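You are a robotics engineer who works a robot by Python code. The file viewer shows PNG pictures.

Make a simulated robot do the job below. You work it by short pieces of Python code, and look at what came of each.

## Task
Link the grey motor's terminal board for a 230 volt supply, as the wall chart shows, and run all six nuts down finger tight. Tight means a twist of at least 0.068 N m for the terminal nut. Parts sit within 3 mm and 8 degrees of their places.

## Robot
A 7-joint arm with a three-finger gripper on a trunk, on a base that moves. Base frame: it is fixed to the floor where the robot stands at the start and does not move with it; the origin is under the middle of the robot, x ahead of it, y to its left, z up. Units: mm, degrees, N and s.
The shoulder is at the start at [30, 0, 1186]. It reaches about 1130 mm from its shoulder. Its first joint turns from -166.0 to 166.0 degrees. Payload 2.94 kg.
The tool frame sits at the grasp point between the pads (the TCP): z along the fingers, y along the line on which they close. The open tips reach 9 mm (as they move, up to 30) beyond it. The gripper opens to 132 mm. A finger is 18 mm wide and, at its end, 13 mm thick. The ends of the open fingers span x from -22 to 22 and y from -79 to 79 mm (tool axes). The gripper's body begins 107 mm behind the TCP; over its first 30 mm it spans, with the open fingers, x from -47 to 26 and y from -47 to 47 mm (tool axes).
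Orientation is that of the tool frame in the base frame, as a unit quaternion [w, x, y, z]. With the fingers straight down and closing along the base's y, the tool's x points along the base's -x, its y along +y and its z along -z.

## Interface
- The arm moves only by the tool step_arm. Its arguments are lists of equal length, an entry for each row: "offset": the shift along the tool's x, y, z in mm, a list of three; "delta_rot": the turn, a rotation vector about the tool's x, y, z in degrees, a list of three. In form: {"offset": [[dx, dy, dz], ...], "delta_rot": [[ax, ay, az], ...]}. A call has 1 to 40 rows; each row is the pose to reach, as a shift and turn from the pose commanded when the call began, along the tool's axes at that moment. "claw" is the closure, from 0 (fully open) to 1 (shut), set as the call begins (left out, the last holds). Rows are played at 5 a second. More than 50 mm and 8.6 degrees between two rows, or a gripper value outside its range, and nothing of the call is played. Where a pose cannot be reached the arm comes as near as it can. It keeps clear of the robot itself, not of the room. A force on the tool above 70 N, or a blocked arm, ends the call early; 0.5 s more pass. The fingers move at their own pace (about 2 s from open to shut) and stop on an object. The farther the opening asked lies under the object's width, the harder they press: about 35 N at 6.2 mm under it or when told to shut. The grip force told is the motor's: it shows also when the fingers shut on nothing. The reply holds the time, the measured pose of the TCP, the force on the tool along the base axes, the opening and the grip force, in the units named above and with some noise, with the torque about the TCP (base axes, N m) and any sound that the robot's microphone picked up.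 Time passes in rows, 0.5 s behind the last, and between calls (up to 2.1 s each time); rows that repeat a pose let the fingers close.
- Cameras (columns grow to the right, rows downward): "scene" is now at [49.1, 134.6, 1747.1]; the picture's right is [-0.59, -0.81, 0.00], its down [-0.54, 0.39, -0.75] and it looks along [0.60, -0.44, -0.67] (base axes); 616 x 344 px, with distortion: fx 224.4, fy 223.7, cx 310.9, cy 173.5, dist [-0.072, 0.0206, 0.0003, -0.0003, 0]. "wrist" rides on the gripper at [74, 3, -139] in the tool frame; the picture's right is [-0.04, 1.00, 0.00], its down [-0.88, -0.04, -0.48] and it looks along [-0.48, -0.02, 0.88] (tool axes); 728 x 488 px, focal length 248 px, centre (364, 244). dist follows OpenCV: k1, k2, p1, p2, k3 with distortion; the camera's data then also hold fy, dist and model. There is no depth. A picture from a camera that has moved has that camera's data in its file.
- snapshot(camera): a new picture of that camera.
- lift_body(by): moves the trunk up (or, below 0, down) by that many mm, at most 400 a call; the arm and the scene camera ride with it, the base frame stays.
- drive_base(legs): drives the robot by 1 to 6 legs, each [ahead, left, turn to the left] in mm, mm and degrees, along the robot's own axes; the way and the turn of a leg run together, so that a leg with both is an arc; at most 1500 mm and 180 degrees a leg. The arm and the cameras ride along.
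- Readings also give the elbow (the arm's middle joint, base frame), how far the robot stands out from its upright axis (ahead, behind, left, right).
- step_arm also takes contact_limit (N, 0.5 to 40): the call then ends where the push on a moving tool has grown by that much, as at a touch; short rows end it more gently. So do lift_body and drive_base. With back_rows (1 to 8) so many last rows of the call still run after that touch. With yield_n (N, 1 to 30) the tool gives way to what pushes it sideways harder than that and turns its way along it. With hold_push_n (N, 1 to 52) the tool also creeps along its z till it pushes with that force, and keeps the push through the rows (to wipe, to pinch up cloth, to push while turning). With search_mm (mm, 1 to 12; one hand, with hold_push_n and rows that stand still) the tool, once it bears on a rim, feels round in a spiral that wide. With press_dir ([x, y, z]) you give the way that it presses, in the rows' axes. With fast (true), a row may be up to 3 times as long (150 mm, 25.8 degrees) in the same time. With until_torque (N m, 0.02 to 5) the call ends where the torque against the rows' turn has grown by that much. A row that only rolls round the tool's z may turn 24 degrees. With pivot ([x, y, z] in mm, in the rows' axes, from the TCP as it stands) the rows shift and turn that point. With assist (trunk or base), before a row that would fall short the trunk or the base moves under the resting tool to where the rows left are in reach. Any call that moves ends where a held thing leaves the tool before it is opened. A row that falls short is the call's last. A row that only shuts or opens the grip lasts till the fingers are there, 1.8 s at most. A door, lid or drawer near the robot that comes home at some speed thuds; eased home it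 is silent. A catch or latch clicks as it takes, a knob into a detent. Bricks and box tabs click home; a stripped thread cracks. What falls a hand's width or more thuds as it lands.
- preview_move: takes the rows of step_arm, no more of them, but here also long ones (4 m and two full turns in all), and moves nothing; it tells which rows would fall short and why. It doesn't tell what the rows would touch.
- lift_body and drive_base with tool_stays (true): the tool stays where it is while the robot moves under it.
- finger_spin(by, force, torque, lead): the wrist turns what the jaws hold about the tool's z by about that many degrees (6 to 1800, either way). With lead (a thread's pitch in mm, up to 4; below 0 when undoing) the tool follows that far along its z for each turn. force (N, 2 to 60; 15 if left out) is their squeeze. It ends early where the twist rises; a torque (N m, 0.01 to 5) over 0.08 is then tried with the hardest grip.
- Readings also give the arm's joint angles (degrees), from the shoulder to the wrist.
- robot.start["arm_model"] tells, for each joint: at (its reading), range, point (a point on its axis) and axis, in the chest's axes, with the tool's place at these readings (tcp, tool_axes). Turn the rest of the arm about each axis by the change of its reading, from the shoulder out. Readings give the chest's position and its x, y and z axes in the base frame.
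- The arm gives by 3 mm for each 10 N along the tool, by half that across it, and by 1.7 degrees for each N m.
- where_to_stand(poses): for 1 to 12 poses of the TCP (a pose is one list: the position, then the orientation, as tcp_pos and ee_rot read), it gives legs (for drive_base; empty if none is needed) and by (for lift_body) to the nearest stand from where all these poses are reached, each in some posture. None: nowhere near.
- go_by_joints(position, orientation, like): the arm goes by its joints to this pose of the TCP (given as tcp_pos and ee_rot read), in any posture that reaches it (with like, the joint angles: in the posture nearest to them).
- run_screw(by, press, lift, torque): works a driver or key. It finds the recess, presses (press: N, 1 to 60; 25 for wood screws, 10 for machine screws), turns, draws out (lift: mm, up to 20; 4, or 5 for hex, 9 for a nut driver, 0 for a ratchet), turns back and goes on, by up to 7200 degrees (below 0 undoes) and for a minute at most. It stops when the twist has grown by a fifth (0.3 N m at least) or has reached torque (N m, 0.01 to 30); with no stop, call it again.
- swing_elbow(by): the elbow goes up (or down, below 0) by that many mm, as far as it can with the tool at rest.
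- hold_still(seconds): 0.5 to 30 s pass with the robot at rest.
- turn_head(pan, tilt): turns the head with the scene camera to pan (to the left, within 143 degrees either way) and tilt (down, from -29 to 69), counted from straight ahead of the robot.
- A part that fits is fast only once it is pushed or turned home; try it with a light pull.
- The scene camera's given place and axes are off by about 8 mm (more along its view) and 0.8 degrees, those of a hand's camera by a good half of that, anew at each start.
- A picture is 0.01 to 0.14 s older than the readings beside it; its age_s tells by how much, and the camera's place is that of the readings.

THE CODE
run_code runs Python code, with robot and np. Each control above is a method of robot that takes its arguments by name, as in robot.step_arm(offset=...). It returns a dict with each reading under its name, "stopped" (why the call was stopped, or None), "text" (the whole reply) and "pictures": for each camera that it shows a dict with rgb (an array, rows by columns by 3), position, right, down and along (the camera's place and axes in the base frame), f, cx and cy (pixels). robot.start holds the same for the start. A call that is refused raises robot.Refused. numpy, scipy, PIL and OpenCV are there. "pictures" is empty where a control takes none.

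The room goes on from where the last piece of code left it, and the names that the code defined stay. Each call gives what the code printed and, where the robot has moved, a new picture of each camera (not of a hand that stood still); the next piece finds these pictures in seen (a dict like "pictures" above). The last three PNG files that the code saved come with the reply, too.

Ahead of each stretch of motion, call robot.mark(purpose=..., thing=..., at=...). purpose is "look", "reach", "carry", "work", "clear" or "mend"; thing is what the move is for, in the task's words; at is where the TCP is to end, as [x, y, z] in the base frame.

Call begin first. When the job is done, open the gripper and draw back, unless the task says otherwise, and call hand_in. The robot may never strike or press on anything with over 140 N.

Request:
begin()

```text
The code runs in /workdir/runs/start0.
time_s: 0.0
tcp_pos: [428.0, -255.4, 1156.0]
ee_rot: [-0.001, 0.0, 1.0, 0.0]
wrist_force: [-0.1, -0.6, -0.1]
wrist_torque: [0.01, 0.0, -0.01]
finger_gap: 132.2
grasp_force: 0.1
joint angles: [32.8, -2.4, 20.0, 104.6, 0.1, 57.8, -32.8]
elbow: [109.5, -54.7, 1612.3]
trunk travel left (down, up): [-250.0, 290.0]
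robot x, y, heading: [-1.9, -0.8, -0.1]
stands out: [492.0, 270.0, 270.0, 343.0]
chest position: [4.9, -1.4, 1185.5]
chest axes: [[1.0, 0.0, -0.003], [0.0, 1.0, 0.0006], [0.003, -0.0006, 1.0]]
head pan, tilt: [-36.3, 41.6]
at 0 s; pictures: scene, wrist
```

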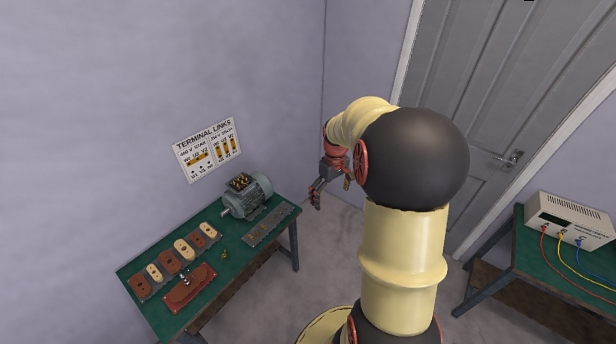

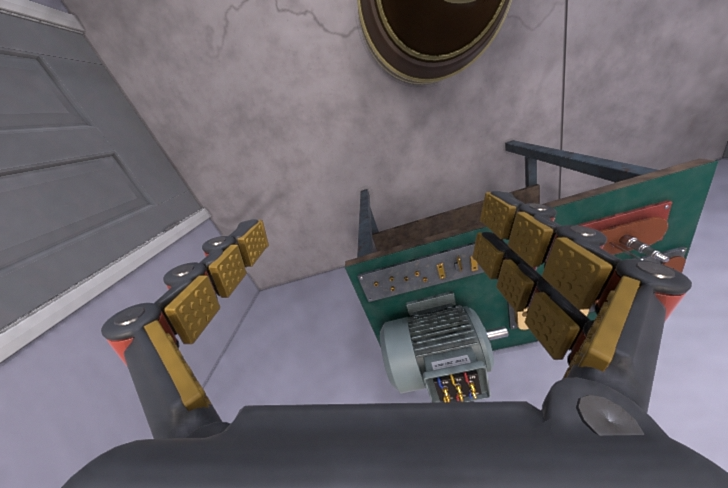

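```python
import numpy as np, cv2
from PIL import Image
s=robot.start
print(s.keys())
for k,v in s.items():
    if k not in('pictures','text'): print(k,v)
for c,p in s['pictures'].items():
    print(c,{k:(v if k!='rgb' else v.shape) for k,v in p.items()})
def crop(rgb,x0,y0,x1,y1,sc,name):
    im=Image.fromarray(rgb[y0:y1,x0:x1]).resize((int((x1-x0)*sc),int((y1-y0)*sc)),Image.LANCZOS); im.save(name)
crop(s['pictures']['scene']['rgb'],160,105,260,195,10,'a.png')
crop(s['pictures']['scene']['rgb'],110,160,320,344,5,'b.png')
crop(s['pictures']['wrist']['rgb'],340,220,540,420,5,'c.png')
```

```text
dict_keys(['stopped', 'text', 'time_s', 'tcp_pos', 'ee_rot', 'wrist_force', 'wrist_torque', 'finger_gap', 'grasp_force', 'joint angles', 'elbow', 'trunk travel left (down, up)', 'robot x, y, heading', 'stands out', 'chest position', 'chest axes', 'head pan, tilt', 'pictures', 'arm_model'])
stopped None
time_s 0.0
tcp_pos [428.0, -255.4, 1156.0]
ee_rot [-0.001, 0.0, 1.0, 0.0]
wrist_force [-0.1, -0.6, -0.1]
wrist_torque [0.01, 0.0, -0.01]
finger_gap 132.2
grasp_force 0.1
joint angles [32.8, -2.4, 20.0, 104.6, 0.1, 57.8, -32.8]
elbow [109.5, -54.7, 1612.3]
trunk travel left (down, up) [-250.0, 290.0]
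robot x, y, heading [-1.9, -0.8, -0.1]
stands out [492.0, 270.0, 270.0, 343.0]
chest position [4.9, -1.4, 1185.5]
chest axes [[1.0, 0.0, -0.003], [0.0, 1.0, 0.0006], [0.003, -0.0006, 1.0]]
head pan, tilt [-36.3, 41.6]
arm_model {'at': [32.76, -2.44, 20.01, 104.55, 0.07, 57.78, -32.81], 'range': [[-164.0, 164.0], [-84.0, 118.0], [-26.0, 95.0], [2.0, 147.0], [-164.0, 164.0], [-115.0, 115.0], [-172.0, 172.0]], 'point': [[27.0, 0.7, -176.8], [26.5, 0.8, 1.2], [17.8, 6.1, 224.5], [107.3, -51.8, 425.4], [220.1, -124.3, 390.8], [420.4, -253.0, 242.2], [420.8, -253.1, 172.2]], 'axis': [[0.003, -0.0006, -1.0], [0.5412, 0.8409, 0.0011], [0.5412, 0.8409, 0.0011], [0.5412, 0.8409, 0.0011], [0.7138, -0.4587, -0.5293], [0.5417, 0.8406, 0.0021], [0.0049, -0.0007, -1.0]], 'slides': [False, False, False, False, False, False, False], 'tcp': [421.7, -253.2, -25.8], 'tool_axes': [[-1.0, -0.0001, -0.0049], [-0.0001, 1.0, -0.0007], [0.0049, -0.0007, -1.0]]}
scene {'position': array([  49.1,  134.6, 1747.1]), 'right': array([-0.5922, -0.8058,  0.0012]), 'down': array([-0.5376,  0.3939, -0.7455]), 'along': array([ 0.6003, -0.4422, -0.6665]), 'f': 224.4, 'cx': 310.9, 'cy': 173.5, 'fy': 223.7, 'dist': array([-0.072 ,  0.0206,  0.0003, -0.0003,  0.    ]), 'model': 'radial', 'age_s': 0.093, 'rgb': (344, 616, 3)}
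wrist {'position': array([ 355.4, -251.7, 1295.5]), 'right': array([ 0.0429,  0.9991, -0.0011]), 'down': array([ 0.8797, -0.0372,  0.4741]), 'along': array([ 0.4737, -0.0213, -0.8805]), 'f': 247.5, 'cx': 364.0, 'cy': 244.0, 'age_s': 0.084, 'rgb': (488, 728, 3)}
at 0 s; pictures: a.png, b.png, c.png
```

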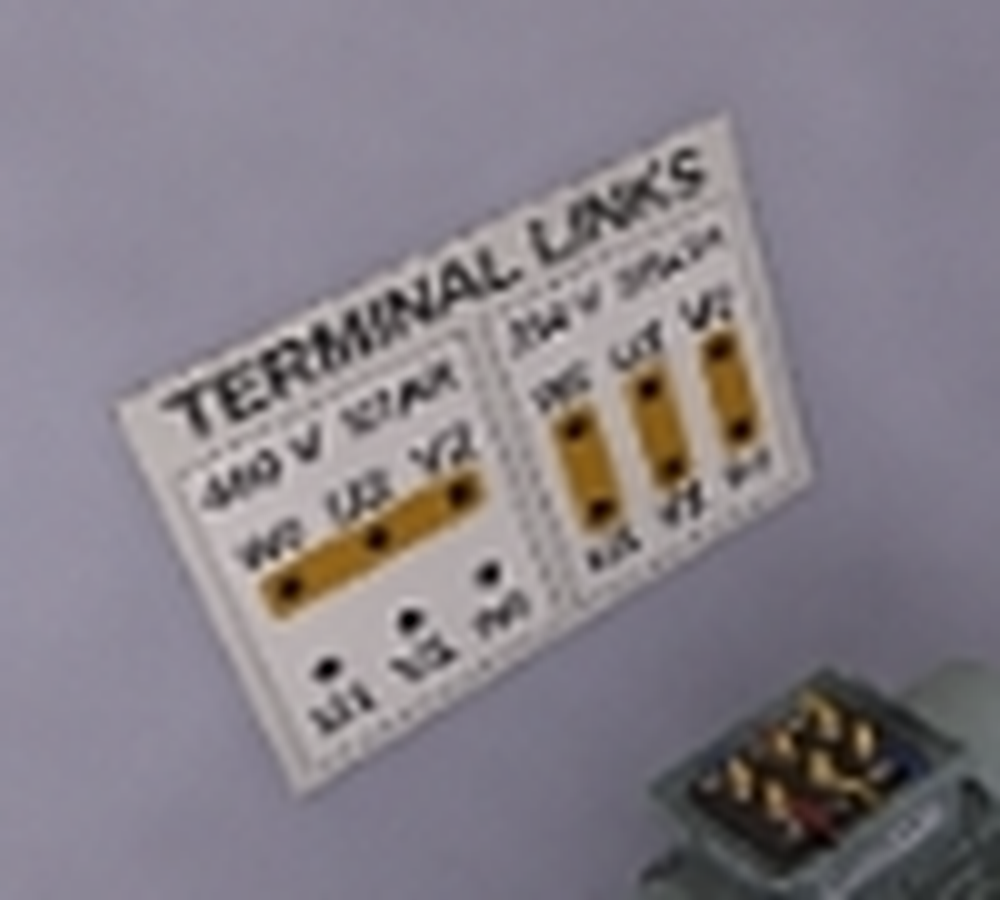

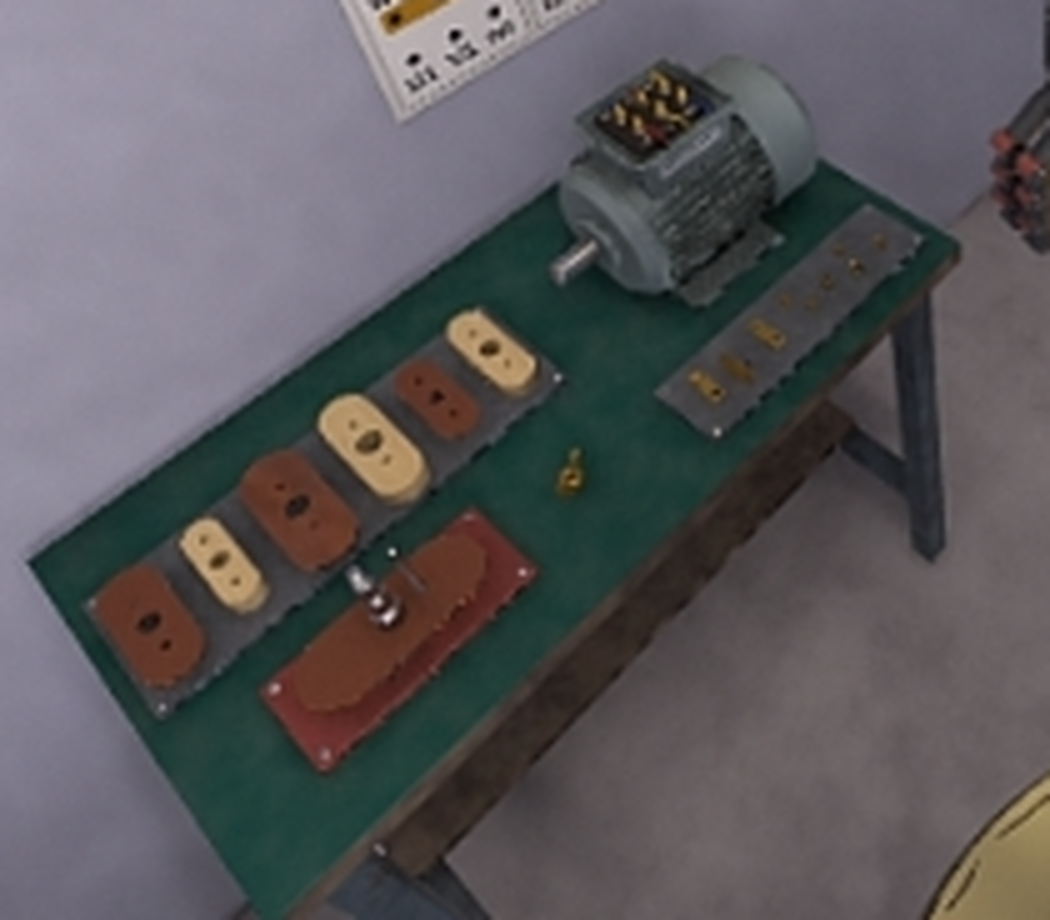

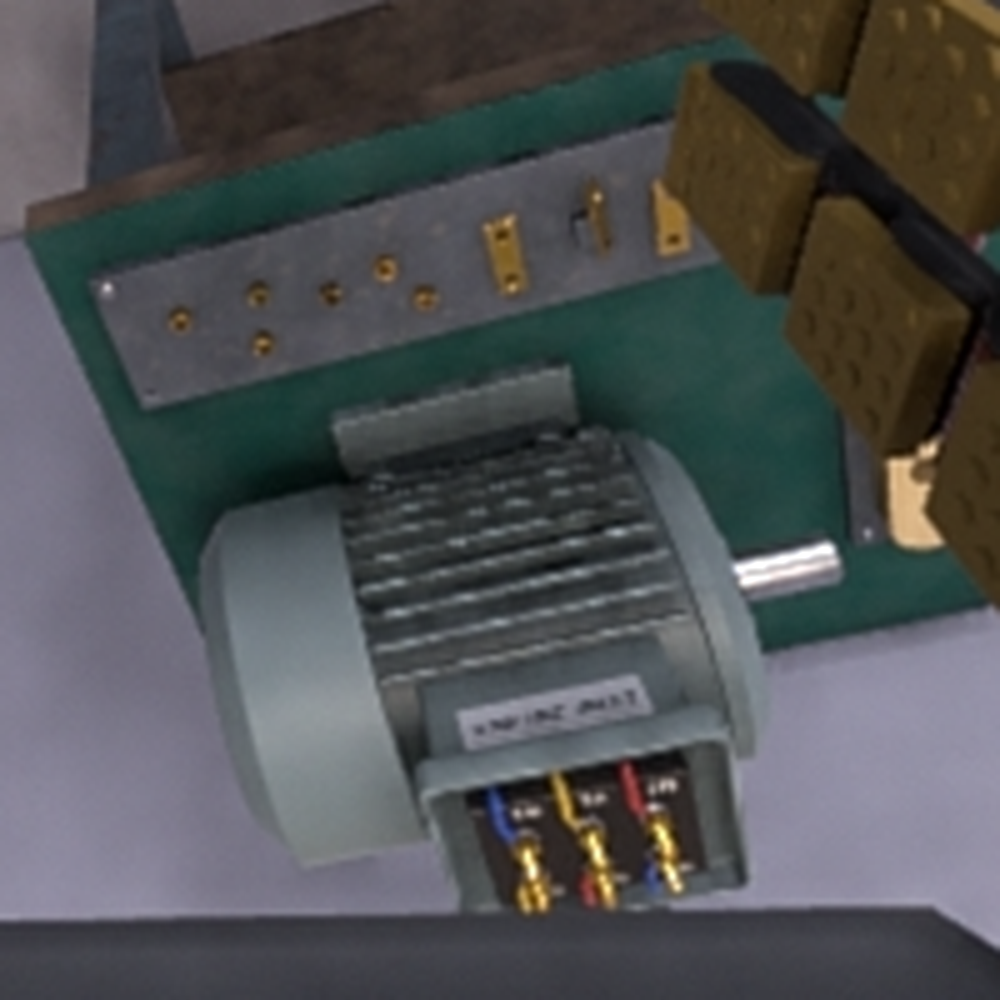

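```python
from scipy.spatial.transform import Rotation as Rot
def ray(p,u,v):
    if 'dist' in p and p['dist'] is not None:
        K=np.array([[p['f'],0,p['cx']],[0,p.get('fy',p['f']),p['cy']],[0,0,1]])
        xy=cv2.undistortPoints(np.array([[[u,v]]],float),K,np.array(p['dist'],float))[0,0]
    else:
        xy=np.array([(u-p['cx'])/p['f'],(v-p['cy'])/p['f']])
    d=np.array(p['along'])+xy[0]*np.array(p['right'])+xy[1]*np.array(p['down'])
    return np.array(p['position'],float),d/np.linalg.norm(d)
def tri(obs):
    A=np.zeros((3,3));b=np.zeros(3);rs=[ray(*o) for o in obs]
    for o,d in rs:
        M=np.eye(3)-np.outer(d,d);A+=M;b+=M@o
    X=np.linalg.solve(A,b)
    return X,[round(float(np.linalg.norm(np.cross(X-o,d))),1) for o,d in rs]
def onz(p,u,v,z):
    o,d=ray(p,u,v);return o+d*(z-o[2])/d[2]
def proj(p,X):
    X=np.asarray(X,float)-p['position']
    c=np.stack([X@p['right'],X@p['down'],X@p['along']],-1)
    x=c[...,0]/c[...,2];y=c[...,1]/c[...,2]
    if 'dist' in p:
        k1,k2,p1,p2,k3=p['dist'];r2=x*x+y*y;g=1+k1*r2+k2*r2*r2
        x,y=x*g+2*p1*x*y+p2*(r2+2*x*x),y*g+p1*(r2+2*y*y)+2*p2*x*y
    return np.stack([p['cx']+p['f']*x,p['cy']+p.get('fy',p['f'])*y],-1)
np.set_printoptions(precision=2,suppress=True,linewidth=160)
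S0=s['pictures']['scene'];W0=s['pictures']['wrist']
def sb(x,y):return (S0,110+x/5-.5,160+y/5-.5)
def wb(x,y):return (W0,340+x/5-.5,220+y/5-.5)
for n,a,b in [('tray fr',(925,240),(90,278)),('tray br',(868,205),(143,410)),('bench fr',(960,245),(28,215)),('nut1',(880,241),(180,320)),('link1',(768,333),(505,255)),('link2',(738,368),(598,218)),('shaft',(558,272),(838,562)),('foot',(697,305),(570,368)),('box fl',(640,160),(725,715)),('box fr',(728,98),(422,770))]:
    print(n,*tri([sb(*a),wb(*b)]))
for n,a in [('bench bl',(28,563)),('bench fl',(275,918)),('tray fl',(717,435)),('tray bl',(655,392))]:
    print(n,onz(*sb(*a),750))
```

```text
tray fr [ 775.73 -288.38  721.01] [10.0, 10.0]
tray br [ 867.73 -262.5   721.54] [5.0, 5.0]
bench fr [ 739.51 -318.78  719.52] [15.9, 15.9]
nut1 [ 794.21 -238.56  737.34] [9.2, 9.2]
link1 [736.05 -69.28 766.83] [8.6, 8.6]
link2 [714.42 -24.63 768.41] [8.9, 8.9]
shaft [867.53  87.51 852.79] [5.7, 5.7]
foot [816.67 -24.43 761.7 ] [8.4, 8.4]
box fl [849.07 -17.58 957.13] [12.1, 12.1]
box fr [ 915.11 -136.34  929.19] [7.8, 7.8]
bench bl [929.59 609.13 750.  ]
bench fl [504.78 472.59 750.  ]
tray fl [680.01  23.81 750.  ]
tray bl [761.52  53.95 750.  ]
at 0 s; pictures: none, as the robot has not moved
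```

```python
for n,uv in [('room corner',(323,188)),('door left',(366,215)),('door right',(452,260)),('other table leg',(455,313)),('bench leg fr',(296,270))]:
    print(n,onz(S0,*uv,0))
print('other table corner',onz(S0,515,205,750),onz(S0,510,270,750))
for z in (740,750,760):
    a=onz(*wb(28,215),z);b=onz(W0,716,160,z);print(z,a,b,np.degrees(np.arctan2(-(b-a)[0],(b-a)[1])))
    a=onz(*sb(960,245),z);b=onz(*sb(275,918),z);print(z,a,b,np.degrees(np.arctan2(-(b-a)[0],(b-a)[1])))
def quat(R):
    q=Rot.from_matrix(R).as_quat();return [float(q[3]),float(q[0]),float(q[1]),float(q[2])]
def Rq(q): return Rot.from_quat([q[1],q[2],q[3],q[0]]).as_matrix()
def Rdown(yaw): return Rot.from_euler('z',yaw,degrees=True).as_matrix()@np.diag([-1.,1,-1])
poses=[[920,-70,950]+quat(Rdown(17)),[920,-70,1050]+quat(Rdown(17)),[794,-238,760]+quat(Rdown(17)),[700,10,760]+quat(Rdown(17))]
r=robot.where_to_stand(poses=poses);print(r['text'])
```

```text
room corner [1353.07 -990.07    0.  ]
door left [  815.87 -1097.2      0.  ]
door right [   47.01 -1332.33     0.  ]
other table leg [-179.53 -967.82    0.  ]
bench leg fr [ 762.43 -245.51    0.  ]
other table corner [  -10.46 -1350.97   750.  ] [-149.8  -876.14  750.  ]
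740 [ 707.89 -317.69  740.  ] [481.18 500.49 740.  ] 15.48791926039982
740 [ 744.45 -311.05  740.  ] [509.35 475.98 740.  ] 16.631759027309975
750 [ 701.55 -316.5   750.  ] [478.91 486.95 750.  ] 15.487919260399813
750 [ 737.54 -306.63  750.  ] [504.78 472.59 750.  ] 16.631759027309982
760 [ 695.2  -315.31  760.  ] [476.65 473.41 760.  ] 15.487919260399817
760 [ 730.64 -302.2   760.  ] [500.21 469.2  760.  ] 16.63175902730998
legs: [[225.0, 0.0, 0.0]]
by: 0.0
at 0 s; pictures: scene, wrist
```

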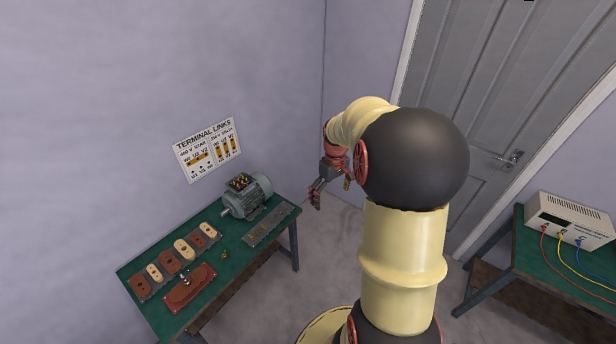

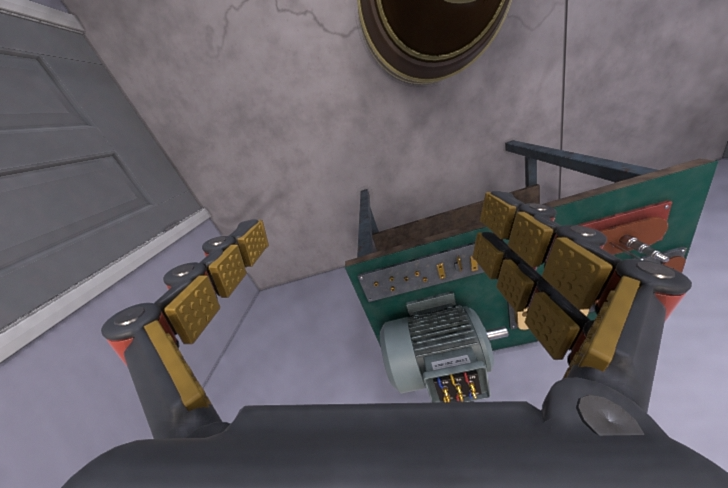

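```python
robot.mark(purpose="reach",thing="links on the tray by the grey motor",at=[742,-307,1156])
r=robot.drive_base(legs=[[233,-215,16]])
print(r['text'])
```

```text
time_s: 2.7
tcp_pos: [742.3, -305.3, 1154.9]
ee_rot: [-0.001, -0.142, 0.99, 0.001]
wrist_force: [0.1, 0.3, -0.3]
wrist_torque: [0.02, 0.05, 0.02]
finger_gap: 132.2
grasp_force: 0.1
joint angles: [32.8, -2.3, 20.0, 104.5, 0.1, 57.9, -32.8]
elbow: [383.5, -202.4, 1610.6]
trunk travel left (down, up): [-250.0, 290.0]
robot x, y, heading: [253.6, -180.4, 16.3]
stands out: [494.0, 295.0, 270.0, 344.0]
chest position: [264.0, -181.0, 1184.6]
chest axes: [[0.96, 0.28, -0.0035], [-0.28, 0.96, 0.001], [0.0036, 0.0, 1.0]]
head pan, tilt: [-36.3, 41.6]
at 3 s; pictures: scene, wrist
```

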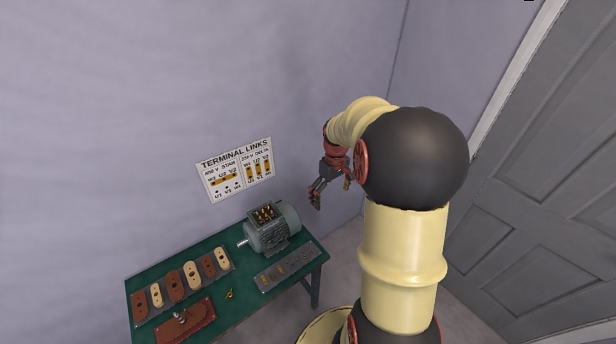

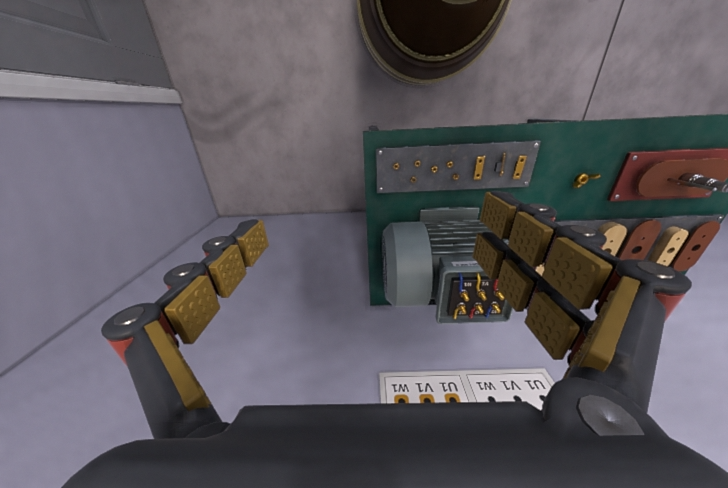

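```python
def avgshot(cam='wrist',n=4):
    ims=[];ps=[]
    for i in range(n):
        rr=robot.snapshot(camera=cam);p=rr['pictures'][cam];ims.append(p['rgb'].astype(float));ps.append(p)
    q=dict(ps[-1]);q['rgb']=np.clip(np.mean(ims,0)+.5,0,255).astype(np.uint8)
    for k in('position','right','down','along'): q[k]=np.mean([p[k] for p in ps],0)
    q['sd']=np.std([p['position'] for p in ps],0)
    q['rd']={k:v for k,v in rr.items() if k!='pictures'}
    return q
W1=avgshot();S1=avgshot('scene')
print(W1['sd'],W1['rd'])
crop(W1['rgb'],370,135,550,205,7,'a.png')
crop(W1['rgb'],425,245,525,335,10,'b.png')
crop(S1['rgb'],185,130,335,300,6,'c.png')
```

```text
[0. 0. 0.] {'stopped': None, 'text': 'taken', 'taken': ''}
at 3 s; pictures: a.png, b.png, c.png
```

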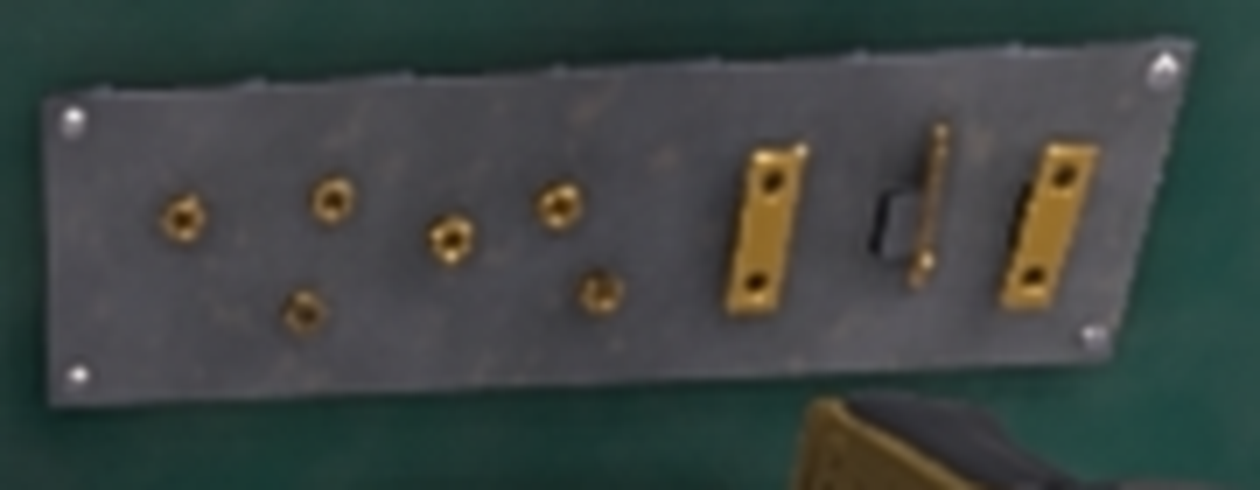

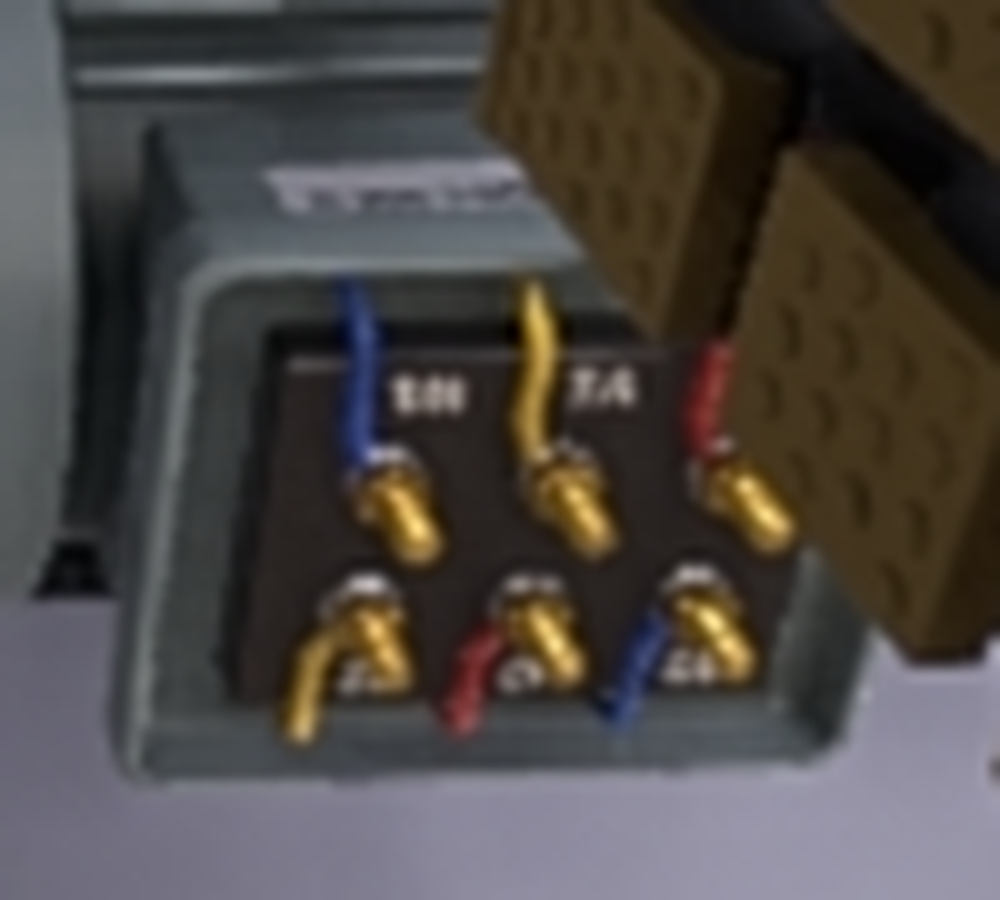

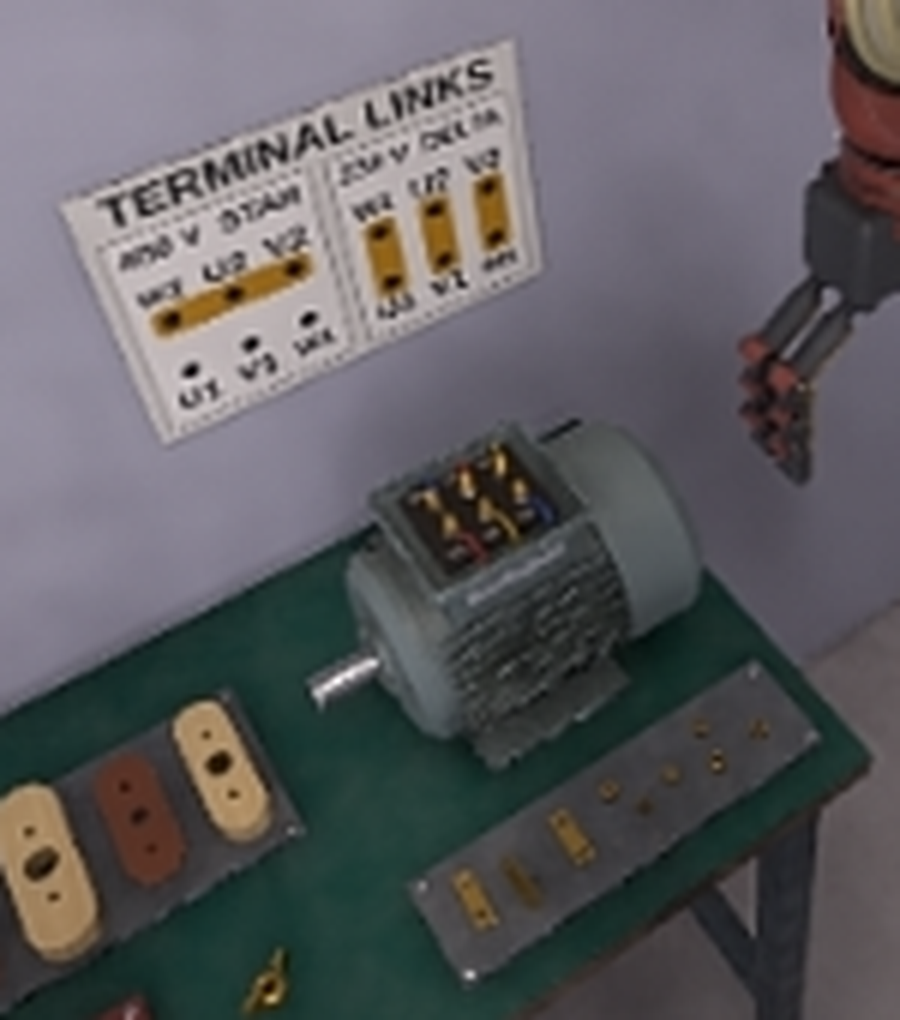

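```python
def w1a(x,y):return (W1,370+x/7-.5,135+y/7-.5)
def w1b(x,y):return (W1,425+x/10-.5,245+y/10-.5)
P={}
for n,a,b in [('screw fr',(106,289),(72,118)),('screw br',(149,392),(78,375)),('n1',(180,320),(184,219)),('n2',(258,294),(333,200)),('n3',(262,343),(305,313)),('n4',(331,293),(452,239)),('n5',(385,267),(560,205)),('n6',(425,298),(601,292)),
  ('L1 f',(502,234),(772,181)),('L1 b',(512,279),(756,281)),('L3 b',(673,239),(1033,275)),('L2 f',(594,185),(940,130)),('L2 b',(603,245),(924,262))]:
    P[n],e=tri([wb(*a),w1a(*b)]);print(n,P[n],e)
for n,a,b in [('W1 top',(532,880),(422,543)),('V1 top',(600,868),(597,535)),('U1 top',(668,858),(774,531)),('box fr',(422,770),(190,275))]:
    P[n],e=tri([wb(*a),w1b(*b)]);print(n,P[n],e)
yaw0=16.0
Rb=Rot.from_euler('z',yaw0,degrees=True).as_matrix()
for n in P: print(n,Rb.T@P[n])
```

```text
screw fr [ 732.32 -275.97  775.49] [1.0, 1.0]
screw br [ 803.08 -255.23  774.05] [1.9, 1.9]
n1 [ 750.57 -238.04  779.93] [1.4, 1.4]
n2 [ 735.31 -198.04  780.49] [1.3, 1.3]
n3 [ 767.95 -195.26  779.37] [1.6, 1.6]
n4 [ 737.65 -160.4   778.74] [1.4, 1.4]
n5 [ 721.12 -134.29  780.8 ] [1.3, 1.3]
n6 [ 741.3  -112.76  780.78] [1.2, 1.2]
L1 f [700.5  -79.47 785.05] [0.6, 0.6]
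L1 b [727.11 -71.99 786.14] [0.7, 0.7]
L3 b [706.42   4.87 786.25] [1.0, 1.0]
L2 f [676.94 -36.59 779.99] [0.1, 0.1]
L2 b [710.53 -27.22 783.99] [1.8, 1.8]
W1 top [ 888.   -102.38  989.7 ] [0.9, 0.9]
V1 top [880.2  -75.54 989.67] [0.5, 0.5]
U1 top [872.12 -49.46 990.87] [0.4, 0.4]
box fr [ 868.68 -140.35  953.49] [2.7, 2.7]
screw fr [ 627.89 -467.13  775.49]
screw br [ 701.62 -466.7   774.05]
n1 [ 655.88 -435.7   779.93]
n2 [ 652.24 -393.05  780.49]
n3 [ 684.38 -399.37  779.37]
n4 [ 664.86 -357.51  778.74]
n5 [ 656.17 -327.85  780.8 ]
n6 [ 681.51 -312.72  780.78]
L1 f [ 651.46 -269.48  785.05]
L1 b [ 679.11 -269.62  786.14]
L3 b [ 680.4  -190.03  786.25]
L2 f [ 640.63 -221.76  779.99]
L2 b [ 675.51 -222.01  783.99]
W1 top [ 825.38 -343.17  989.7 ]
V1 top [ 825.28 -315.23  989.67]
U1 top [ 824.71 -287.94  990.87]
box fr [ 796.34 -374.35  953.49]
at 3 s; pictures: none, as the robot has not moved
```

```python
def toB(X): return np.asarray(X,float)@Rb
def toW(X): return np.asarray(X,float)@Rb.T
last={'r':r}
LOG=[]
def cur():
    r=last['r'];return np.array(r['tcp_pos'],float),Rq(r['ee_rot'])
def RB(yaw=0,roll=0,pitch=0):
    # tool down, yaw about vertical (bench frame), roll about bench n axis, pitch about bench l axis
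    return Rb@Rot.from_euler('x',roll,degrees=True).as_matrix()@Rot.from_euler('y',pitch,degrees=True).as_matrix()@Rdown(yaw)
def show(r):
    p=np.array(r['tcp_pos']);R=Rq(r['ee_rot']);e=Rot.from_matrix(Rb.T@R@np.diag([-1.,1,-1])).as_rotvec(degrees=True)
    print('t',r['time_s'],'B',toB(p),'rot',e,'F',toB(r['wrist_force']),'T',toB(r['wrist_torque']),'gap',r['finger_gap'],'gf',r['grasp_force'],'stop',r['stopped'])
    ex=[l for l in r['text'].split('\n') if not l.startswith(('time_s','tcp_pos','ee_rot','wrist_','finger_gap','grasp_force','joint a','elbow','trunk t','robot x','stands out','chest ','head pan'))]
    if ex: print('   ',ex)
def rows_for(wps,Rt,step=35,astep=7,p0=None,R0=None,smooth=True,hold=0,n=None):
    if p0 is None: p0,R0=cur()
    pts=[p0]+[toW(w) for w in wps]
    pts=np.array(pts)
    if len(pts)>2 and smooth:
        q=pts
        for _ in range(3):
            nq=[q[0]]
            for i in range(len(q)-1):
                a,b=q[i],q[i+1]
                if i>0: nq.append(.75*a+.25*b)
                if i<len(q)-2: nq.append(.25*a+.75*b)
            nq.append(q[-1]);q=np.array(nq)
        pts=q
    d=np.r_[0,np.cumsum(np.linalg.norm(np.diff(pts,axis=0),axis=1))];L=d[-1]
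    rv=Rot.from_matrix(R0.T@Rt).as_rotvec(degrees=True);A=np.linalg.norm(rv)
    if n is None: n=int(max(1,np.ceil(1.3*L/step),np.ceil(1.3*A/astep)))
    t=np.arange(1,n+1)/n
    u=0.45*t+0.55*(3*t**2-2*t**3) if n>2 else t
    off=[];rot=[]
    for ui in u:
        X=np.array([np.interp(ui*L,d,pts[:,k]) for k in range(3)]) if L>1e-6 else pts[-1]
        off.append((R0.T@(X-p0)).round(3).tolist());rot.append((rv*ui).round(3).tolist())
    for _ in range(hold): off.append(off[-1]);rot.append(rot[-1])
    return off,rot
def go(wps,Rt,claw=None,step=35,astep=7,hold=0,n=None,smooth=True,**kw):
    if np.ndim(wps)==1: wps=[wps]
    off,rot=rows_for(wps,Rt,step,astep,hold=hold,n=n,smooth=smooth)
    if claw is not None: kw['claw']=claw
    r=robot.step_arm(offset=off,delta_rot=rot,**kw);last['r']=r;LOG.append(r);show(r);return r
V={'W0':W0,'W1':W1}
def view(name,n=4):
    q=avgshot('wrist',n);q['tcp']=np.array(last['r']['tcp_pos'],float);q['q']=last['r']['ee_rot'];q['gap']=last['r']['finger_gap'];V[name]=q;return q
a=robot.snapshot(camera='wrist')['pictures']['wrist']['rgb'].astype(float);b=robot.snapshot(camera='wrist')['pictures']['wrist']['rgb'].astype(float);print('noise',(a-b).std())
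robot.mark(purpose="reach",thing="first link",at=toW([665,-269.5,812]).tolist())
r=go([665,-345,1010],RB(),claw=0.6,step=45)
W2=view('W2')
```

```text
noise 2.064558753370246
t 5.3 B [ 663.95 -343.83 1011.8 ] rot [ 0.02  0.11 -0.02] F [-0.25 -0.14  0.4 ] T [ 0.   -0.03  0.  ] gap 52.3 gf 0.1 stop None
    ["joints allow a turn about the tool's z of: [180.0, -160.0]"]
at 5 s; pictures: scene, wrist
```

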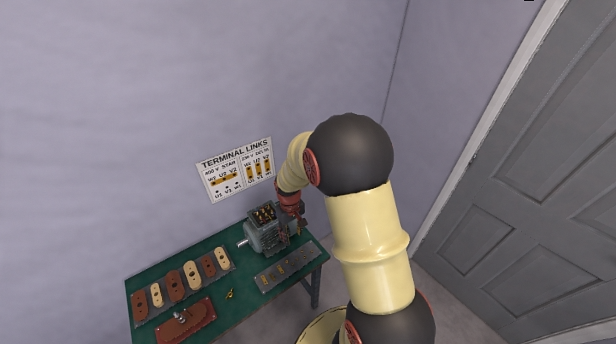

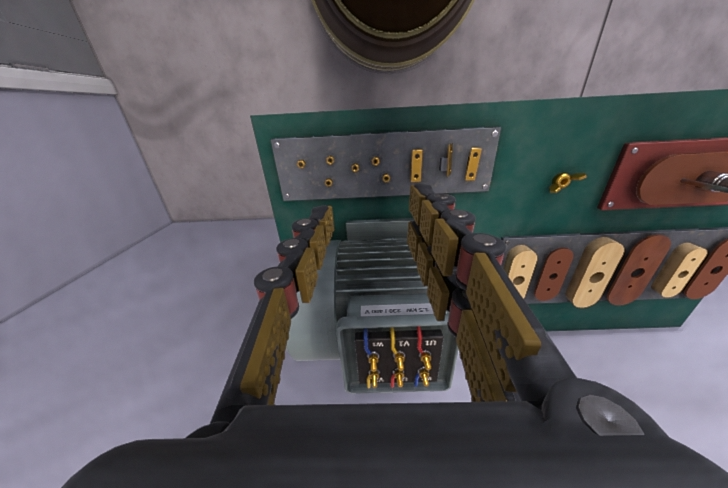

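```python
W2=view('W2',8)
crop(W2['rgb'],268,120,508,210,6,'a.png')
crop(W2['rgb'],330,295,470,400,9,'b.png')
crop(W2['rgb'],230,170,550,410,4,'c.png')
print({k:v for k,v in W2.items() if k not in('rgb',)})
```

```text
{'position': array([ 661.1, -165.4, 1151.5]), 'right': array([-0.23,  0.97,  0.  ]), 'down': array([0.86, 0.2 , 0.48]), 'along': array([ 0.46,  0.11, -0.88]), 'f': 247.5, 'cx': 364.0, 'cy': 244.0, 'age_s': 0.085, 'sd': array([0., 0., 0.]), 'rd': {'stopped': None, 'text': 'taken', 'taken': ''}, 'tcp': array([ 733. , -147.5, 1011.8]), 'q': [-0.001, -0.139, 0.99, 0.0], 'gap': 52.3}
at 5 s; pictures: a.png, b.png, c.png
```

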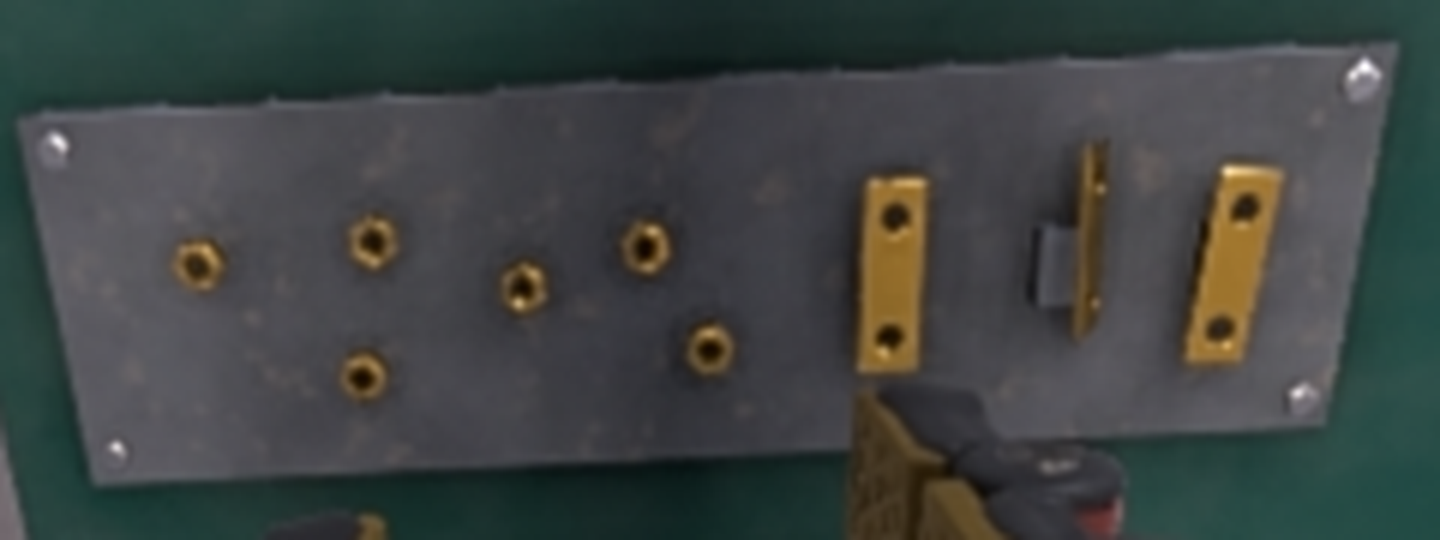

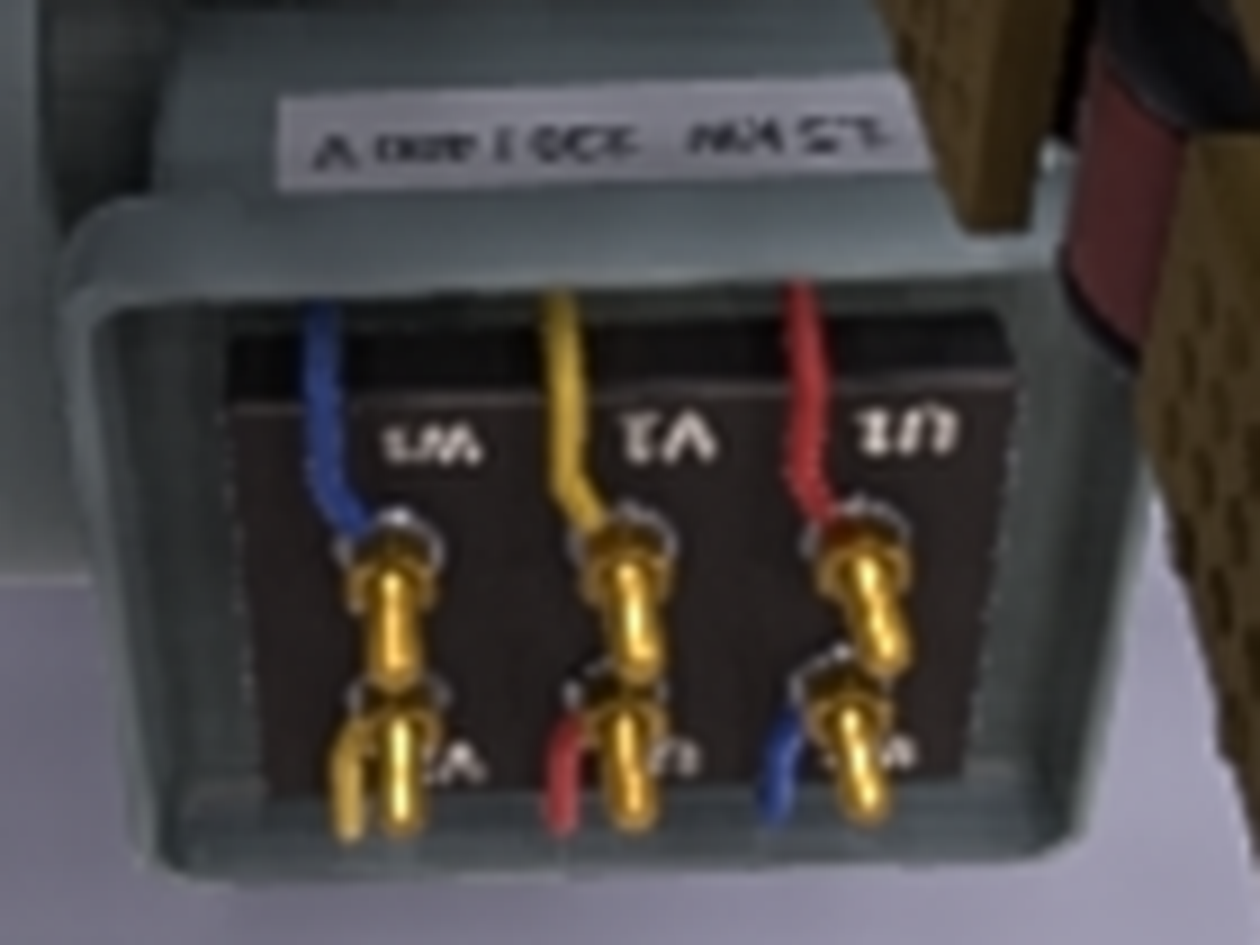

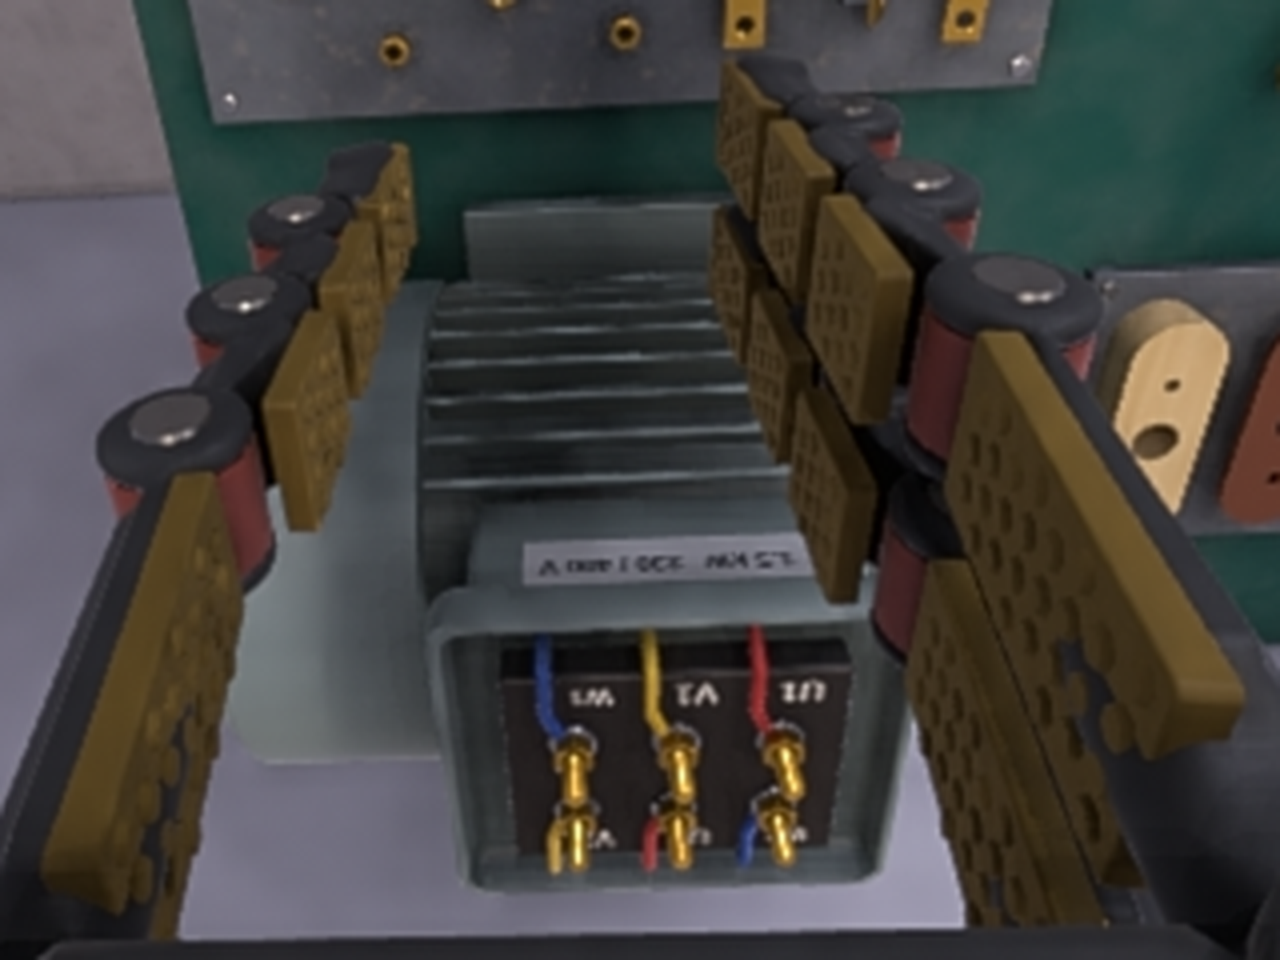

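```python
def toolcam(p):
    R=Rq(p['q']);q=dict(p);q['position']=R.T@(p['position']-p['tcp'])
    for k in('right','down','along'):q[k]=R.T@p[k]
    return q
T2=toolcam(W2);print(T2['position'],T2['right'],T2['down'],T2['along'])
def ony(p,u,v,y):
    o,d=ray(p,u,v);return o+d*(y-o[1])/d[1]
crop(W2['rgb'],395,175,475,285,12,'a.png')
crop(W2['rgb'],280,195,350,285,12,'b.png')
def w2a(x,y):return (W2,268+x/6-.5,120+y/6-.5)
def w2b(x,y):return (W2,330+x/9-.5,295+y/9-.5)
for n,a,b in [('screw fr',(72,118),(55,148)),('screw br',(78,375),(118,452)),('screw fl',(1163,68),(1362,78)),('screw bl',(1093,337),(1301,397)),('n1',(184,219),(199,266)),('n2',(333,200),(373,242)),('n3',(305,313),(364,377)),('n4',(452,239),(523,288)),('n5',(560,205),(646,248)),('n6',(601,292),(710,349)),
  ('L1 f',(772,181),(895,217)),('L1 b',(756,281),(889,337)),('L3 f',(1064,176),(1245,208)),('L3 b',(1033,275),(1219,329))]:
    X,e=tri([w1a(*a),w2a(*b)]);print(n,toB(X),e)
for n,a,b in [('W1 top',(422,543),(396,668)),('V1 top',(597,535),(641,660)),('U1 top',(774,531),(888,655)),('V2 top',(393,674),(401,817)),('U2 top',(566,667),(633,812)),('W2 top',(737,662),(868,806)),('W1 seat',(395,497),(392,583)),('V1 seat',(567,492),(627,575)),('box fr',(190,275),(80,300)),('box br',(130,775),(165,875)),('board fr',(285,362),(228,403))]:
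    X,e=tri([w1b(*a),w2b(*b)]);print(n,toB(X),e)
```

```text
[  74.33    2.63 -139.55] [-0.04  1.   -0.  ] [-0.88 -0.04 -0.48] [-0.48 -0.02  0.88]
screw fr [ 627.9  -466.13  774.32] [0.6, 0.6]
screw br [ 701.74 -465.12  775.02] [0.6, 0.6]
screw fl [ 626.42 -160.21  775.32] [0.9, 0.9]
screw bl [ 701.88 -159.34  774.25] [1.3, 1.3]
n1 [ 655.28 -434.65  781.88] [0.9, 0.9]
n2 [ 651.62 -392.19  782.11] [1.0, 1.0]
n3 [ 684.07 -398.19  780.37] [0.9, 0.9]
n4 [ 663.99 -357.05  781.69] [1.0, 1.0]
n5 [ 655.78 -327.04  781.9 ] [0.8, 0.8]
n6 [ 681.09 -311.61  780.7 ] [1.1, 1.1]
L1 f [ 651.15 -268.16  783.51] [0.9, 0.9]
L1 b [ 679.14 -268.01  783.88] [0.9, 0.9]
L3 f [ 652.66 -186.42  784.99] [1.0, 1.0]
L3 b [ 681.11 -186.7   782.23] [0.8, 0.8]
W1 top [ 828.69 -341.01  986.25] [0.6, 0.6]
V1 top [ 828.93 -312.64  985.75] [0.3, 0.3]
U1 top [ 829.73 -283.96  985.38] [0.2, 0.2]
V2 top [ 857.02 -341.24  986.2 ] [0.4, 0.4]
U2 top [ 856.12 -313.06  986.88] [0.2, 0.2]
W2 top [ 856.73 -284.54  986.48] [0.1, 0.1]
W1 seat [ 828.84 -341.16  974.86] [0.4, 0.4]
V1 seat [ 829.38 -312.72  974.37] [0.4, 0.4]
box fr [ 789.97 -376.27  965.07] [0.3, 0.3]
box br [ 899.65 -374.83  966.4 ] [0.3, 0.3]
board fr [ 806.18 -359.76  967.01] [0.7, 0.7]
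at 5 s; pictures: a.png, b.png
```

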